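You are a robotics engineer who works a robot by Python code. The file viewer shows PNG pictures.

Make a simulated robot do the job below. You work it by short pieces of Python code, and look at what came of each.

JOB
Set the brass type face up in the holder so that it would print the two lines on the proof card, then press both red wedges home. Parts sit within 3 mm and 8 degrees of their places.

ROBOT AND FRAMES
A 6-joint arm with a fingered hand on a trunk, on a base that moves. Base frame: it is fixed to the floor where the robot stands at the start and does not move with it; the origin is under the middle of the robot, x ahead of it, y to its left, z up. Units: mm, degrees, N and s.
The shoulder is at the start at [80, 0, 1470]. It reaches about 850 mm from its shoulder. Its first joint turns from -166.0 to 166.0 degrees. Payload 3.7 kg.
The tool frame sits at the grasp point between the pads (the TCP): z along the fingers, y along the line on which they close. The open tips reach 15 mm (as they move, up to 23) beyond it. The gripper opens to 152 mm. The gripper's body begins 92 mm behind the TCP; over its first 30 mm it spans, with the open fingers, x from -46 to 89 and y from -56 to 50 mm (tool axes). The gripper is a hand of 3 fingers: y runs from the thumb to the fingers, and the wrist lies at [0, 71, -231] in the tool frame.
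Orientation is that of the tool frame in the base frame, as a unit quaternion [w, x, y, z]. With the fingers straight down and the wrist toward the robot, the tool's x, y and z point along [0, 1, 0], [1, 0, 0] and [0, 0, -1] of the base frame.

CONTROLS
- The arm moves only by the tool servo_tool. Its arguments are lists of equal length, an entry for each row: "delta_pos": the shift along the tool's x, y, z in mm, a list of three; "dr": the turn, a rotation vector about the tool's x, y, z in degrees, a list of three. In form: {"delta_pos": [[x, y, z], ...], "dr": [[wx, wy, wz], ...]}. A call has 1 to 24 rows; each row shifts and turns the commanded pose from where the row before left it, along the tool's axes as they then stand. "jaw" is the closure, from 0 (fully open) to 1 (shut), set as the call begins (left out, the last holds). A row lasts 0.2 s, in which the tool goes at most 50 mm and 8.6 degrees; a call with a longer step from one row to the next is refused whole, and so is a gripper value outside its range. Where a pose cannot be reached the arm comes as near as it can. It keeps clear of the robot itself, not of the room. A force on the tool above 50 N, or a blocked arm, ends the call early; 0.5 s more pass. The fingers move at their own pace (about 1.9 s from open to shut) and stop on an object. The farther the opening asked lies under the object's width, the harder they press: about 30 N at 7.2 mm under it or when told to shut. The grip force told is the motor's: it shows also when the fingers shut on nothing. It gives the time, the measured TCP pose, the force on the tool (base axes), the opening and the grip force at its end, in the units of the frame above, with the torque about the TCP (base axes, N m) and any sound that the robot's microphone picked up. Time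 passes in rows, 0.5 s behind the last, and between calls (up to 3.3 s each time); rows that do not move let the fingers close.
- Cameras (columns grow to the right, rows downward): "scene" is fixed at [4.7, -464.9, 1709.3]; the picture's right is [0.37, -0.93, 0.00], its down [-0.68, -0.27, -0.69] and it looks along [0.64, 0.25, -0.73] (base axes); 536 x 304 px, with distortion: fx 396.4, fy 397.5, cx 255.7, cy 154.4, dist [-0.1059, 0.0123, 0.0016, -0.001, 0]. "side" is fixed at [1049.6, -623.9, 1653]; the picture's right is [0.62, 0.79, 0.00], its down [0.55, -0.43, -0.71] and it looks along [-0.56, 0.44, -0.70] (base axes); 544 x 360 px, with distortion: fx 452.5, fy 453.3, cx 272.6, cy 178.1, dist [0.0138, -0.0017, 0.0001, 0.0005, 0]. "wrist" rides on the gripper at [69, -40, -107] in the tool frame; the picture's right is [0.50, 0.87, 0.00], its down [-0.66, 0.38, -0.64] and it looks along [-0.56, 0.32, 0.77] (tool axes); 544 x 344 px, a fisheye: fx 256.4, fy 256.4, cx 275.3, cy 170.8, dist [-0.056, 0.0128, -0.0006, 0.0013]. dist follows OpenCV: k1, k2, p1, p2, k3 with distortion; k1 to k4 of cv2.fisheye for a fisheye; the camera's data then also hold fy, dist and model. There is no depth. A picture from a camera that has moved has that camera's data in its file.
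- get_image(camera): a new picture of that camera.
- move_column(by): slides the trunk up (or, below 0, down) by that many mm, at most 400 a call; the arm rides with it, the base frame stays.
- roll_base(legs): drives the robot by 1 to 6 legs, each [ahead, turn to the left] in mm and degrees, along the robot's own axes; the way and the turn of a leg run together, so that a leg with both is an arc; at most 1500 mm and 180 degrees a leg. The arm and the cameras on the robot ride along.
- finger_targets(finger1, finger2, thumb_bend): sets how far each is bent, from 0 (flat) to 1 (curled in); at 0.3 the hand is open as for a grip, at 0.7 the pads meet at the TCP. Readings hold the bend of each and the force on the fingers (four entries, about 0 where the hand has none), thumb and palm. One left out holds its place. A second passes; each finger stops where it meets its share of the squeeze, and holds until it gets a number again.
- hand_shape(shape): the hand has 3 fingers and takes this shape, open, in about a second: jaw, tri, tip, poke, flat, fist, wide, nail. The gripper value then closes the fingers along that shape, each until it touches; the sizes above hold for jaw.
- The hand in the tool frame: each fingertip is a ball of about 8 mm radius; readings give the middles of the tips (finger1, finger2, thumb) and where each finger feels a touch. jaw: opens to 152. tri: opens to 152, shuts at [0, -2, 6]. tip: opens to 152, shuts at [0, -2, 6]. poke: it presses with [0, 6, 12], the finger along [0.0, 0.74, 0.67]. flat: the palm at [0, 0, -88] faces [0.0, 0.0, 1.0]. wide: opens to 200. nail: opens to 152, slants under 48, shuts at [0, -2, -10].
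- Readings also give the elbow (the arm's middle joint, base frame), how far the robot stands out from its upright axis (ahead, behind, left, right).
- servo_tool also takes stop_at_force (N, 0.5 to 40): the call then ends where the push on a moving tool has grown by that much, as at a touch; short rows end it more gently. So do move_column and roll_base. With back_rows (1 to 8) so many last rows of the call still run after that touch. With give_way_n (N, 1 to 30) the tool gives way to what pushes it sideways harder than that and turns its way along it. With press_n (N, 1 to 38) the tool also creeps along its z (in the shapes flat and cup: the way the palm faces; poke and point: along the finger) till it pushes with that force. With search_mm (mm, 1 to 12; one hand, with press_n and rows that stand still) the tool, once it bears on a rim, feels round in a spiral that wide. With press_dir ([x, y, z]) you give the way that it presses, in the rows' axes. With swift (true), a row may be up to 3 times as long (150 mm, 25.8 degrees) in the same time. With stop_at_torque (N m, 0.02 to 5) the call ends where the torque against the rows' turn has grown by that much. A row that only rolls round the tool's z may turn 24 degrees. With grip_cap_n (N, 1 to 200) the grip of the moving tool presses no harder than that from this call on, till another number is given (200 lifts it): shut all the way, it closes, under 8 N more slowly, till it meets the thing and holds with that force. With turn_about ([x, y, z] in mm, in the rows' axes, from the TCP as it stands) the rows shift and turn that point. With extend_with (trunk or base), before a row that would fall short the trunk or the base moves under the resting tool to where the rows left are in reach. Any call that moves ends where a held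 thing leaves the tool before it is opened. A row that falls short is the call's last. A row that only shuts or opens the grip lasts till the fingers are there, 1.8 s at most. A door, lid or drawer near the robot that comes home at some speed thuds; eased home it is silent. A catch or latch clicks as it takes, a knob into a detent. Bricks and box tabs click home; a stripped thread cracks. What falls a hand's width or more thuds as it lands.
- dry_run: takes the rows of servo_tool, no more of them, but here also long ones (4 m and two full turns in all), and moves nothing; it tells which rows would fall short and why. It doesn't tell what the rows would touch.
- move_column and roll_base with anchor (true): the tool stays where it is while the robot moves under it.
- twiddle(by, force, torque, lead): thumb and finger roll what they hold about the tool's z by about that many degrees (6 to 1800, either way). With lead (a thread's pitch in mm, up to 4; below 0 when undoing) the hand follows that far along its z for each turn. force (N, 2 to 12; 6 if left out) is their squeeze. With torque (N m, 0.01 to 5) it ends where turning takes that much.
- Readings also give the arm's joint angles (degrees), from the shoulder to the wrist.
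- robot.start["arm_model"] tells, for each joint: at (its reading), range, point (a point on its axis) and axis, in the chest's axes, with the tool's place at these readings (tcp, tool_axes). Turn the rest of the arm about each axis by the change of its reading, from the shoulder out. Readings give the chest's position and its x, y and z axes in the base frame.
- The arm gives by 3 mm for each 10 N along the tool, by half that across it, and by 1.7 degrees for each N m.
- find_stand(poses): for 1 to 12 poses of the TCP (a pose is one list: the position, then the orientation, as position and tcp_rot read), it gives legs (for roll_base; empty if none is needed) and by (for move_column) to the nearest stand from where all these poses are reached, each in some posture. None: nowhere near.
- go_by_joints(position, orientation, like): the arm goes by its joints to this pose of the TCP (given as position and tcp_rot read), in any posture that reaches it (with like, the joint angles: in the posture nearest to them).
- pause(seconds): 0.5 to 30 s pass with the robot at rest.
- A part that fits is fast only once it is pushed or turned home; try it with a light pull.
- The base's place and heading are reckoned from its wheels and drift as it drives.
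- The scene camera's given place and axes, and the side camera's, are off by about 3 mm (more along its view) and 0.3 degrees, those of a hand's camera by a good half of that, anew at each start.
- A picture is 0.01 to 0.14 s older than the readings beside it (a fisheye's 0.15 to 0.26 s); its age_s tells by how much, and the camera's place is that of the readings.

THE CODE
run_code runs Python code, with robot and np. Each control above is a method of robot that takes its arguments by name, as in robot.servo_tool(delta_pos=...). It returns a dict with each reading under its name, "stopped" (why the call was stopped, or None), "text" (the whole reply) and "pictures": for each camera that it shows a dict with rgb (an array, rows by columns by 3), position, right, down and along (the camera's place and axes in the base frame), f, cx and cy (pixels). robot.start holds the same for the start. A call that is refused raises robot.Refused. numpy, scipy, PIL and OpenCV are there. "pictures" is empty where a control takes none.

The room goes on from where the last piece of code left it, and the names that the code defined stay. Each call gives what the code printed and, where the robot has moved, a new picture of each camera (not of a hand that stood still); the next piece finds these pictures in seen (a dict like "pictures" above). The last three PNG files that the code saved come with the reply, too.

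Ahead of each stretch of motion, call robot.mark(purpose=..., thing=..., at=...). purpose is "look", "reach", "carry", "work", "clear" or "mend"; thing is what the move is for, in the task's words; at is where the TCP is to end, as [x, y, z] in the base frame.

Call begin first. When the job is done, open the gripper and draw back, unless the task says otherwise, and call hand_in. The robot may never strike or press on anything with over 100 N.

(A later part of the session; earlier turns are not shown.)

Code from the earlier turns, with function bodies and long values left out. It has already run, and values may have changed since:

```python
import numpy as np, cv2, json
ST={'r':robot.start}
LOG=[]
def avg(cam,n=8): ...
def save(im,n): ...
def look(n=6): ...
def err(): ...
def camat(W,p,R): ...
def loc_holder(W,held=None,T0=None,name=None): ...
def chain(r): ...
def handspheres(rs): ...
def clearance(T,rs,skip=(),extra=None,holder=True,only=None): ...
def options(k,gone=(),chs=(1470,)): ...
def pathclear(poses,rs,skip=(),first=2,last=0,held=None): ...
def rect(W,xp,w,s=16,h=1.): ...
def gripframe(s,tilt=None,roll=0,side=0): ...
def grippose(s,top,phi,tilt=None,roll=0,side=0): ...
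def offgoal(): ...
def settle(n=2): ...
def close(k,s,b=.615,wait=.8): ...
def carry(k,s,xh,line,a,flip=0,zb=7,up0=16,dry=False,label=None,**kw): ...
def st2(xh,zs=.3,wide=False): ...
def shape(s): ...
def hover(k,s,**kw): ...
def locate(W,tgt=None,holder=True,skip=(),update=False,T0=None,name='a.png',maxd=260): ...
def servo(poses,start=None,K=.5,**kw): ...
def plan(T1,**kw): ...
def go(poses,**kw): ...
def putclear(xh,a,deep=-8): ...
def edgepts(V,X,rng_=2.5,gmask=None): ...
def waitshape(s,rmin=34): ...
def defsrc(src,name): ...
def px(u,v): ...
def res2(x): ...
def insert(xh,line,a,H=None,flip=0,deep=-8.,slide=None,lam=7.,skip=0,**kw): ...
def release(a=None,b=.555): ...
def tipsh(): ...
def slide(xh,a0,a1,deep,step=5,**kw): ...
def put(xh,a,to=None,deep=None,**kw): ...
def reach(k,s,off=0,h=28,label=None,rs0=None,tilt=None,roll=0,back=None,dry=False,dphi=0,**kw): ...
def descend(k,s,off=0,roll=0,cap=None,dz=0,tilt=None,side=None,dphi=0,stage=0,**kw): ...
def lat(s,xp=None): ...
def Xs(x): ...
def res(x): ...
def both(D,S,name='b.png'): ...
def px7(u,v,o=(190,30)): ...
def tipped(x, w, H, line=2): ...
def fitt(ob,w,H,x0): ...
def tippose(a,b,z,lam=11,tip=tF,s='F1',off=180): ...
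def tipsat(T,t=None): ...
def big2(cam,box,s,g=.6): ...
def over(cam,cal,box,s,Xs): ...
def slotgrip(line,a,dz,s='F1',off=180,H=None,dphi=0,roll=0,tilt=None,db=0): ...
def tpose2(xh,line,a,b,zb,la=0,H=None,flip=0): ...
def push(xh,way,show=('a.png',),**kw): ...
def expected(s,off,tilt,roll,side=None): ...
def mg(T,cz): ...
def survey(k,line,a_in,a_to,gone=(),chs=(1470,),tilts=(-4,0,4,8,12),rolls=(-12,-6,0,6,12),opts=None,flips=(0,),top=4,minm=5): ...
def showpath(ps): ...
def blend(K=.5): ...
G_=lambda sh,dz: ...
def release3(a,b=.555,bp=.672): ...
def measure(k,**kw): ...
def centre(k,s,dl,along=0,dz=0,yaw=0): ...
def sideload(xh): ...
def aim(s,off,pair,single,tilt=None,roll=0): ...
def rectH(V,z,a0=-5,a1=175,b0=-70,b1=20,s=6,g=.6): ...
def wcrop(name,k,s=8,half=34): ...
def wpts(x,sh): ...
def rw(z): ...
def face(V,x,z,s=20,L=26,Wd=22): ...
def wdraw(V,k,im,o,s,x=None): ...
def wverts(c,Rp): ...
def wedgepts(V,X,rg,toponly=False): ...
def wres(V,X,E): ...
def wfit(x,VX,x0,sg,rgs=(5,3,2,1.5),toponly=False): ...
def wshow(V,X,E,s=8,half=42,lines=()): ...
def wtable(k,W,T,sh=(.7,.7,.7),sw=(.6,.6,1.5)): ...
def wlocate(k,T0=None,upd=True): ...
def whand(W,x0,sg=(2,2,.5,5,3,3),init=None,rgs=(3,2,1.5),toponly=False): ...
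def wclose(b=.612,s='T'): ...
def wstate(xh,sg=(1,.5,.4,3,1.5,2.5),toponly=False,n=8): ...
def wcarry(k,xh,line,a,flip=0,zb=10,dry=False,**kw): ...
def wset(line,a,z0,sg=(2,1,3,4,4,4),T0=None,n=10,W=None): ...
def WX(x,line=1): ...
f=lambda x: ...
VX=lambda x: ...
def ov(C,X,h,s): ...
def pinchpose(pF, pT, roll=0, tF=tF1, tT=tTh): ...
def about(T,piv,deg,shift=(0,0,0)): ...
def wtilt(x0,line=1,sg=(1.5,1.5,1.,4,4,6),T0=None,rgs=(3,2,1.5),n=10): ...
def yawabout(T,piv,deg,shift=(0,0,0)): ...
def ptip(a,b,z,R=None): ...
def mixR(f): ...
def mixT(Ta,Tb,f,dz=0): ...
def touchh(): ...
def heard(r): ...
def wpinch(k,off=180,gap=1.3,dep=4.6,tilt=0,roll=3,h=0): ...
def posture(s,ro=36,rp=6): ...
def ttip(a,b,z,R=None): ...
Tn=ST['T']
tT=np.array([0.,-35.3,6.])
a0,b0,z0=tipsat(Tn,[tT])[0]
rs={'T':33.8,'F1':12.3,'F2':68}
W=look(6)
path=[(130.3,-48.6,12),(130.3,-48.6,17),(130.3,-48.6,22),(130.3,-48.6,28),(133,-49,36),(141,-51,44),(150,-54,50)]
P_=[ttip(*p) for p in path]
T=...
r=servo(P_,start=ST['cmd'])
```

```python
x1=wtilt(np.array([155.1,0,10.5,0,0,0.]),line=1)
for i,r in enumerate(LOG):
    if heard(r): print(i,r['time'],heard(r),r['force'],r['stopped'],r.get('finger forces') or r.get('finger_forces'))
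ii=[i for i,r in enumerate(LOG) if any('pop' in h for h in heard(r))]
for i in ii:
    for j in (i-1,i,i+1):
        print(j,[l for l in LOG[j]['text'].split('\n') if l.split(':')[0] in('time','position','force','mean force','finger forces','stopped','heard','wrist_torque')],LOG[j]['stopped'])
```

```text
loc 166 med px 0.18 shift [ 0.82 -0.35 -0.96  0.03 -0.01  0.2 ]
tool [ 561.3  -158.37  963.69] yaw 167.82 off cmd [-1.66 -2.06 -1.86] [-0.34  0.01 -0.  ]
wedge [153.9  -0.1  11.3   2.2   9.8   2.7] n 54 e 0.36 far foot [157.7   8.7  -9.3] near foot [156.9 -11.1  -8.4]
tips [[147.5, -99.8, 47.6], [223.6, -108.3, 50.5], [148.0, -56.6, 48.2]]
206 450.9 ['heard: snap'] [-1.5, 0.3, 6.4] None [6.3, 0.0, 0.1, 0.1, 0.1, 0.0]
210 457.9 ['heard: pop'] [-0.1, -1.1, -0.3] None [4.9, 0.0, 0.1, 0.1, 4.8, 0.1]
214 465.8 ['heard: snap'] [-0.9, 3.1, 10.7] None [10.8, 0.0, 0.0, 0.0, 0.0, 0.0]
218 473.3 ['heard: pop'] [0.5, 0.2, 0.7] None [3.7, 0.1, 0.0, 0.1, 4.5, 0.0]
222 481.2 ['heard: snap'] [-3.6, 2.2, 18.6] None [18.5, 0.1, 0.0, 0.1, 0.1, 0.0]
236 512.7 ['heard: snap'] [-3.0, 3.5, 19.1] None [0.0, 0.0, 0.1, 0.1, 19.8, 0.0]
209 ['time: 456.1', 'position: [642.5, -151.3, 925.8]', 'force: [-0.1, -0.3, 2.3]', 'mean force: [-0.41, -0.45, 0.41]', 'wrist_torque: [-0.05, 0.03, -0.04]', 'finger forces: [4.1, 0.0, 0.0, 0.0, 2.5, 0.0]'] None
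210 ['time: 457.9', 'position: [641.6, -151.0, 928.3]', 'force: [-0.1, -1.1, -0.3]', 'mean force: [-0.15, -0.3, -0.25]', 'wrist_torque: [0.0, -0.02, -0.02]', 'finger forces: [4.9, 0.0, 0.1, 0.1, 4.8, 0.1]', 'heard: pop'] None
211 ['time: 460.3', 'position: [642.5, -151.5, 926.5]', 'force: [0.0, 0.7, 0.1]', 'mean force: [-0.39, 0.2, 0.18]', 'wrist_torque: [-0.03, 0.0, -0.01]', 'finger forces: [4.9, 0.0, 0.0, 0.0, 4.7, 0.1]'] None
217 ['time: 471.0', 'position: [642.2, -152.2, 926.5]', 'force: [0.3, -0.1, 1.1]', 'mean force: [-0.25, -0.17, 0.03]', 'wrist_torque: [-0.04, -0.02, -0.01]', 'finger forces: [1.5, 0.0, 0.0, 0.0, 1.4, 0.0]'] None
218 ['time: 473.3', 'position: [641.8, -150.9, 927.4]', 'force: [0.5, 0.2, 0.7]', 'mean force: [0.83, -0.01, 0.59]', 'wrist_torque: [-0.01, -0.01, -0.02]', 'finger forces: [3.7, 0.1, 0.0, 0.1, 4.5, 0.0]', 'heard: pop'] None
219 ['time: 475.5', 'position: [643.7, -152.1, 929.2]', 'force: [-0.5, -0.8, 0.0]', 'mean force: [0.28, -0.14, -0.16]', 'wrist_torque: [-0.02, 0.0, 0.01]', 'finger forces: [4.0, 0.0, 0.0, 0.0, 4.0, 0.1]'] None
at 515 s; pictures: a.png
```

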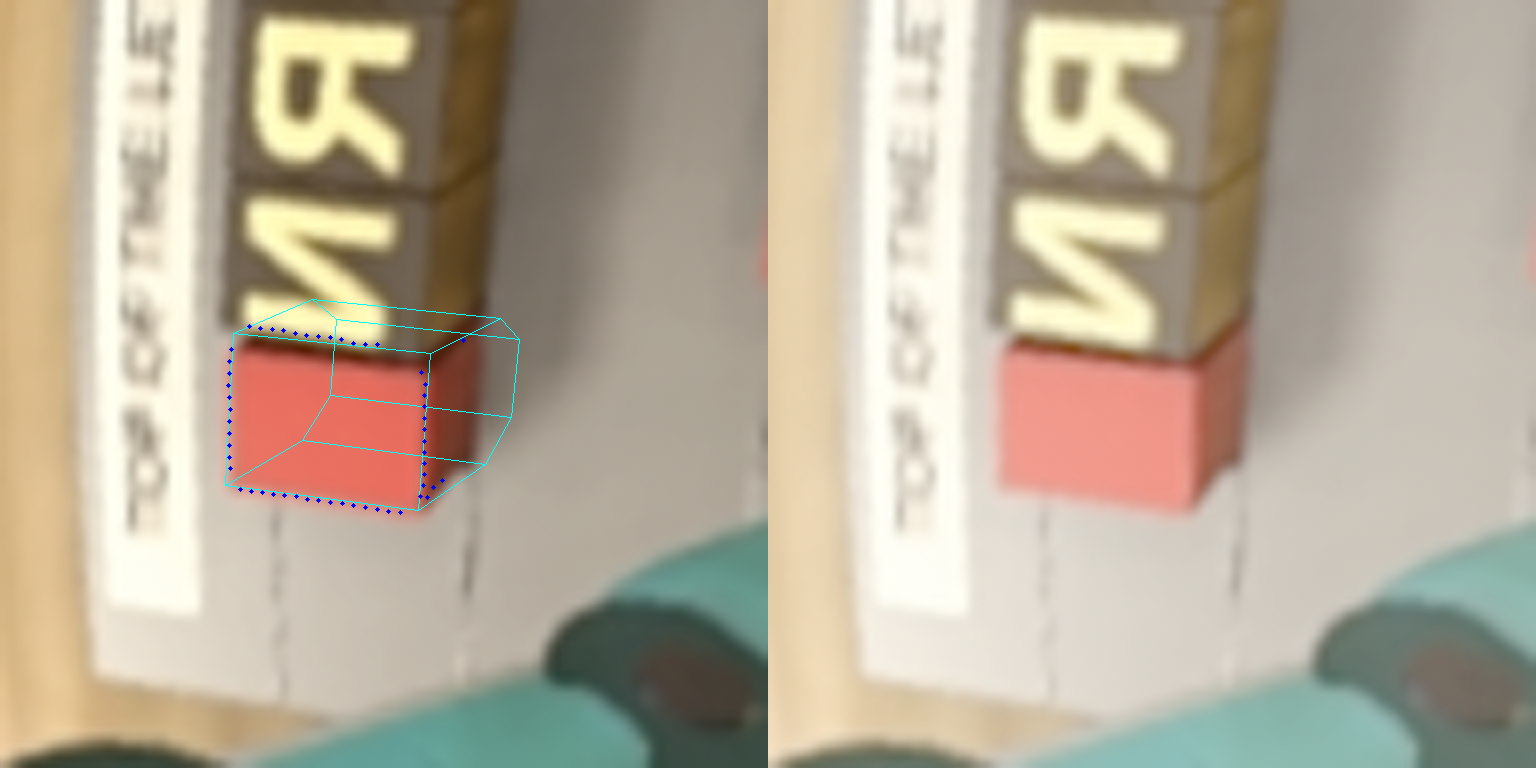

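```python
pts=[(144,-57,58),(130,-60,76),(110,-66,98),(88,-73,118),(68,-81,134),(54,-87,144),(48,-90,148)]
P_=[ttip(*p) for p in pts]
rso={'T':84,'F1':84,'F2':84}
for p,T in zip(pts,P_): print(p,clearance(T,rso)[:2],mg(T,1470))
robot.mark(purpose='clear',thing='holder with the set type',at=list(np.round(P_[-1][0],1)))
r=servo(P_,jaw=0)
print(r['text'])
```

```text
(144, -57, 58) [(35.5, 'N', 'T0'), (35.5, 'Rb', 'T0')] (-99, -145)
(130, -60, 76) [(53.5, 'Rb', 'T0'), (53.5, 'U', 'T0')] (-99, -142)
(110, -66, 98) [(75.8, 'Tb', 'T0'), (75.9, 'U', 'T0')] (-99, -143)
(88, -73, 118) [(96.3, '2a', 'T0'), (96.5, 'Eb', 'T0')] (-99, -144)
(68, -81, 134) [(111.6, 'Rc', 'T0'), (112.0, 'Ab', 'T0')] (-99, -146)
(54, -87, 144) [(121.5, 'Ab', 'T0'), (121.5, 'Rc', 'T0')] (-99, -145)
(48, -90, 148) [(125.5, 'Ab', 'T0'), (125.6, 'Ea', 'T0')] (-99, -145)
time: 516.4
position: [532.3, -257.3, 1064.7]
tcp_rot: [0.008, -0.627, 0.779, 0.016]
force: [0.2, 0.5, -0.1]
wrist_torque: [0.02, 0.02, 0.01]
gripper_width: 151.1
finger_force: 0.1
shape: jaw
bend: [0.3, 0.3, 0.3]
finger forces: [0.1, 0.0, 0.0, 0.0, 0.1, 0.0]
fingertips: [[71.2, 41.9, 6.1], [-73.6, 41.3, 5.5], [0.3, -84.3, 6.2]]
joint angles: [43.8, 18.0, 0.0, 111.7, 20.7, -95.2, 157.6]
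elbow: [302.9, -96.2, 1155.1]
joints allow a turn about the tool's z of: [10.0, -50.0]
trunk travel left (down, up): [-830.0, 10.0]
robot x, y, heading: [123.5, -2.5, 0.1]
stands out: [503.0, 268.0, 304.0, 366.0]
chest position: [122.6, -0.7, 1470.5]
chest axes: [[1.0, 0.0008, 0.0001], [-0.0008, 1.0, 0.0002], [-0.0001, -0.0002, 1.0]]
at 516 s; pictures: scene, wrist, side
```

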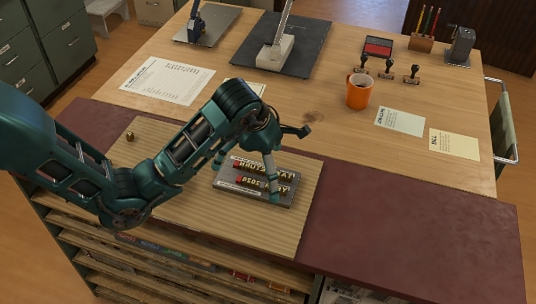

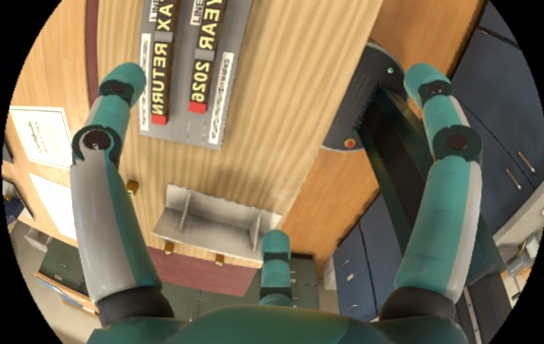

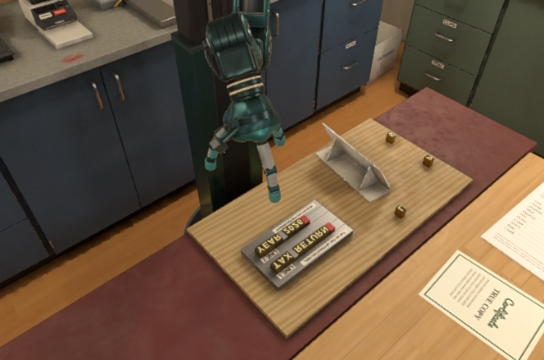

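```python
W=look(12); T=loc_holder(W); V=camat(W,*T)
imw=rectH(V,12,-10,175,-75,30,7,g=.8)
S=avg('side',16); C=avg('scene',16)
print(type(S), S.keys() if isinstance(S,dict) else None)
ims=rectH(S,12,-10,175,-75,30,7,g=.8)
save(np.vstack([imw,ims]),'a.png')
save(np.hstack([imw[:,::-1]]),'b.png')
import cv2
a_=cv2.resize(np.clip(S['rgb'],0,255).astype(np.uint8)[100:345,170:544],None,fx=3.5,fy=3.5,interpolation=cv2.INTER_CUBIC)
save(a_,'c.png')
```

```text
loc 142 med px 0.19 shift [ 1.8   2.46 -1.95  0.09  0.01  0.05]
<class 'dict'> dict_keys(['position', 'right', 'down', 'along', 'f', 'cx', 'cy', 'fy', 'dist', 'model', 'age_s', 'rgb', 'sd', 'read'])
at 516 s; pictures: a.png, b.png, c.png
```

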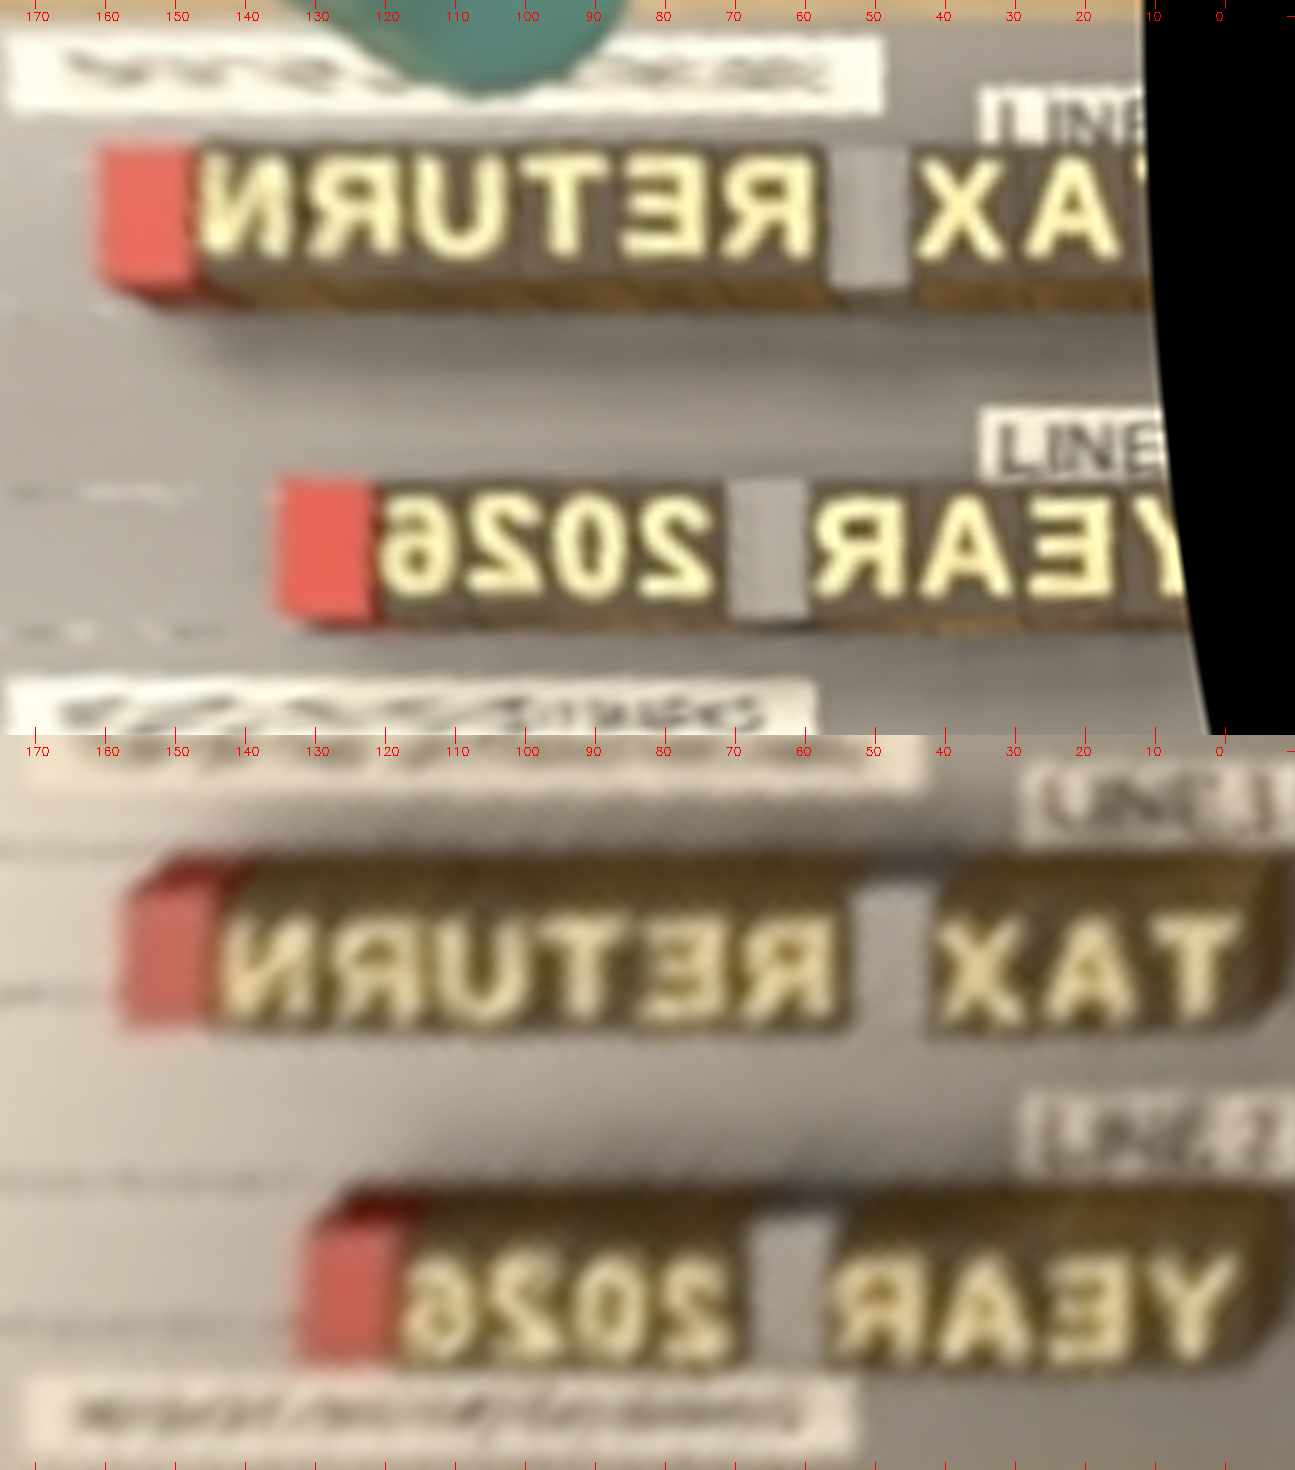

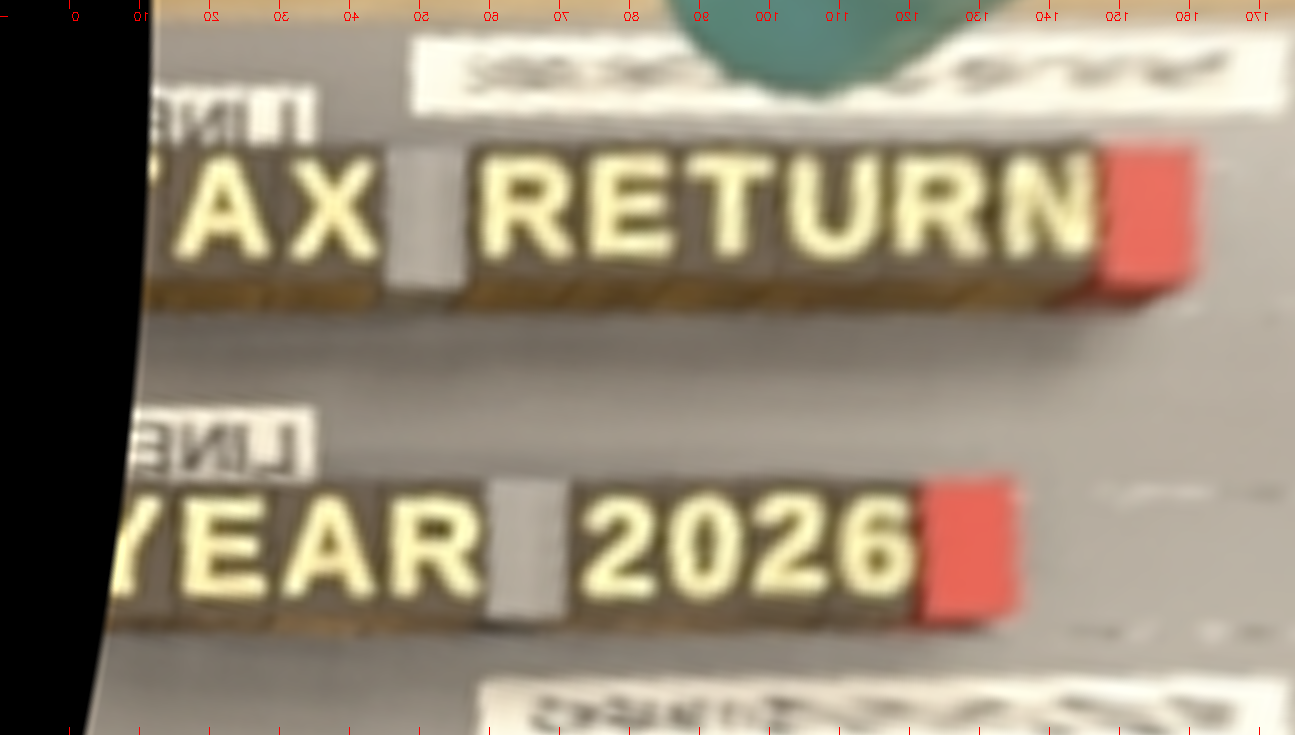

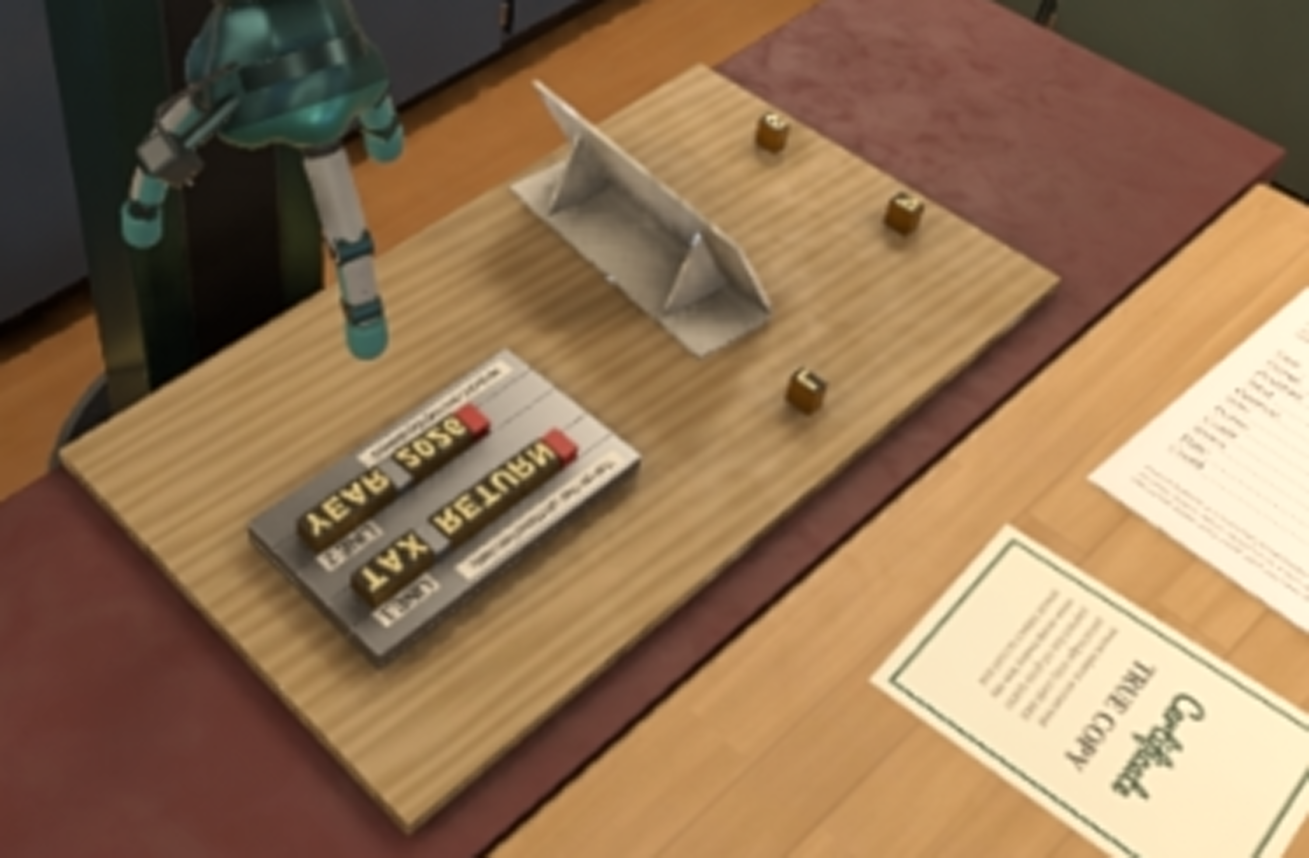

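Request:
hand_in()

```text
Handed in.
```

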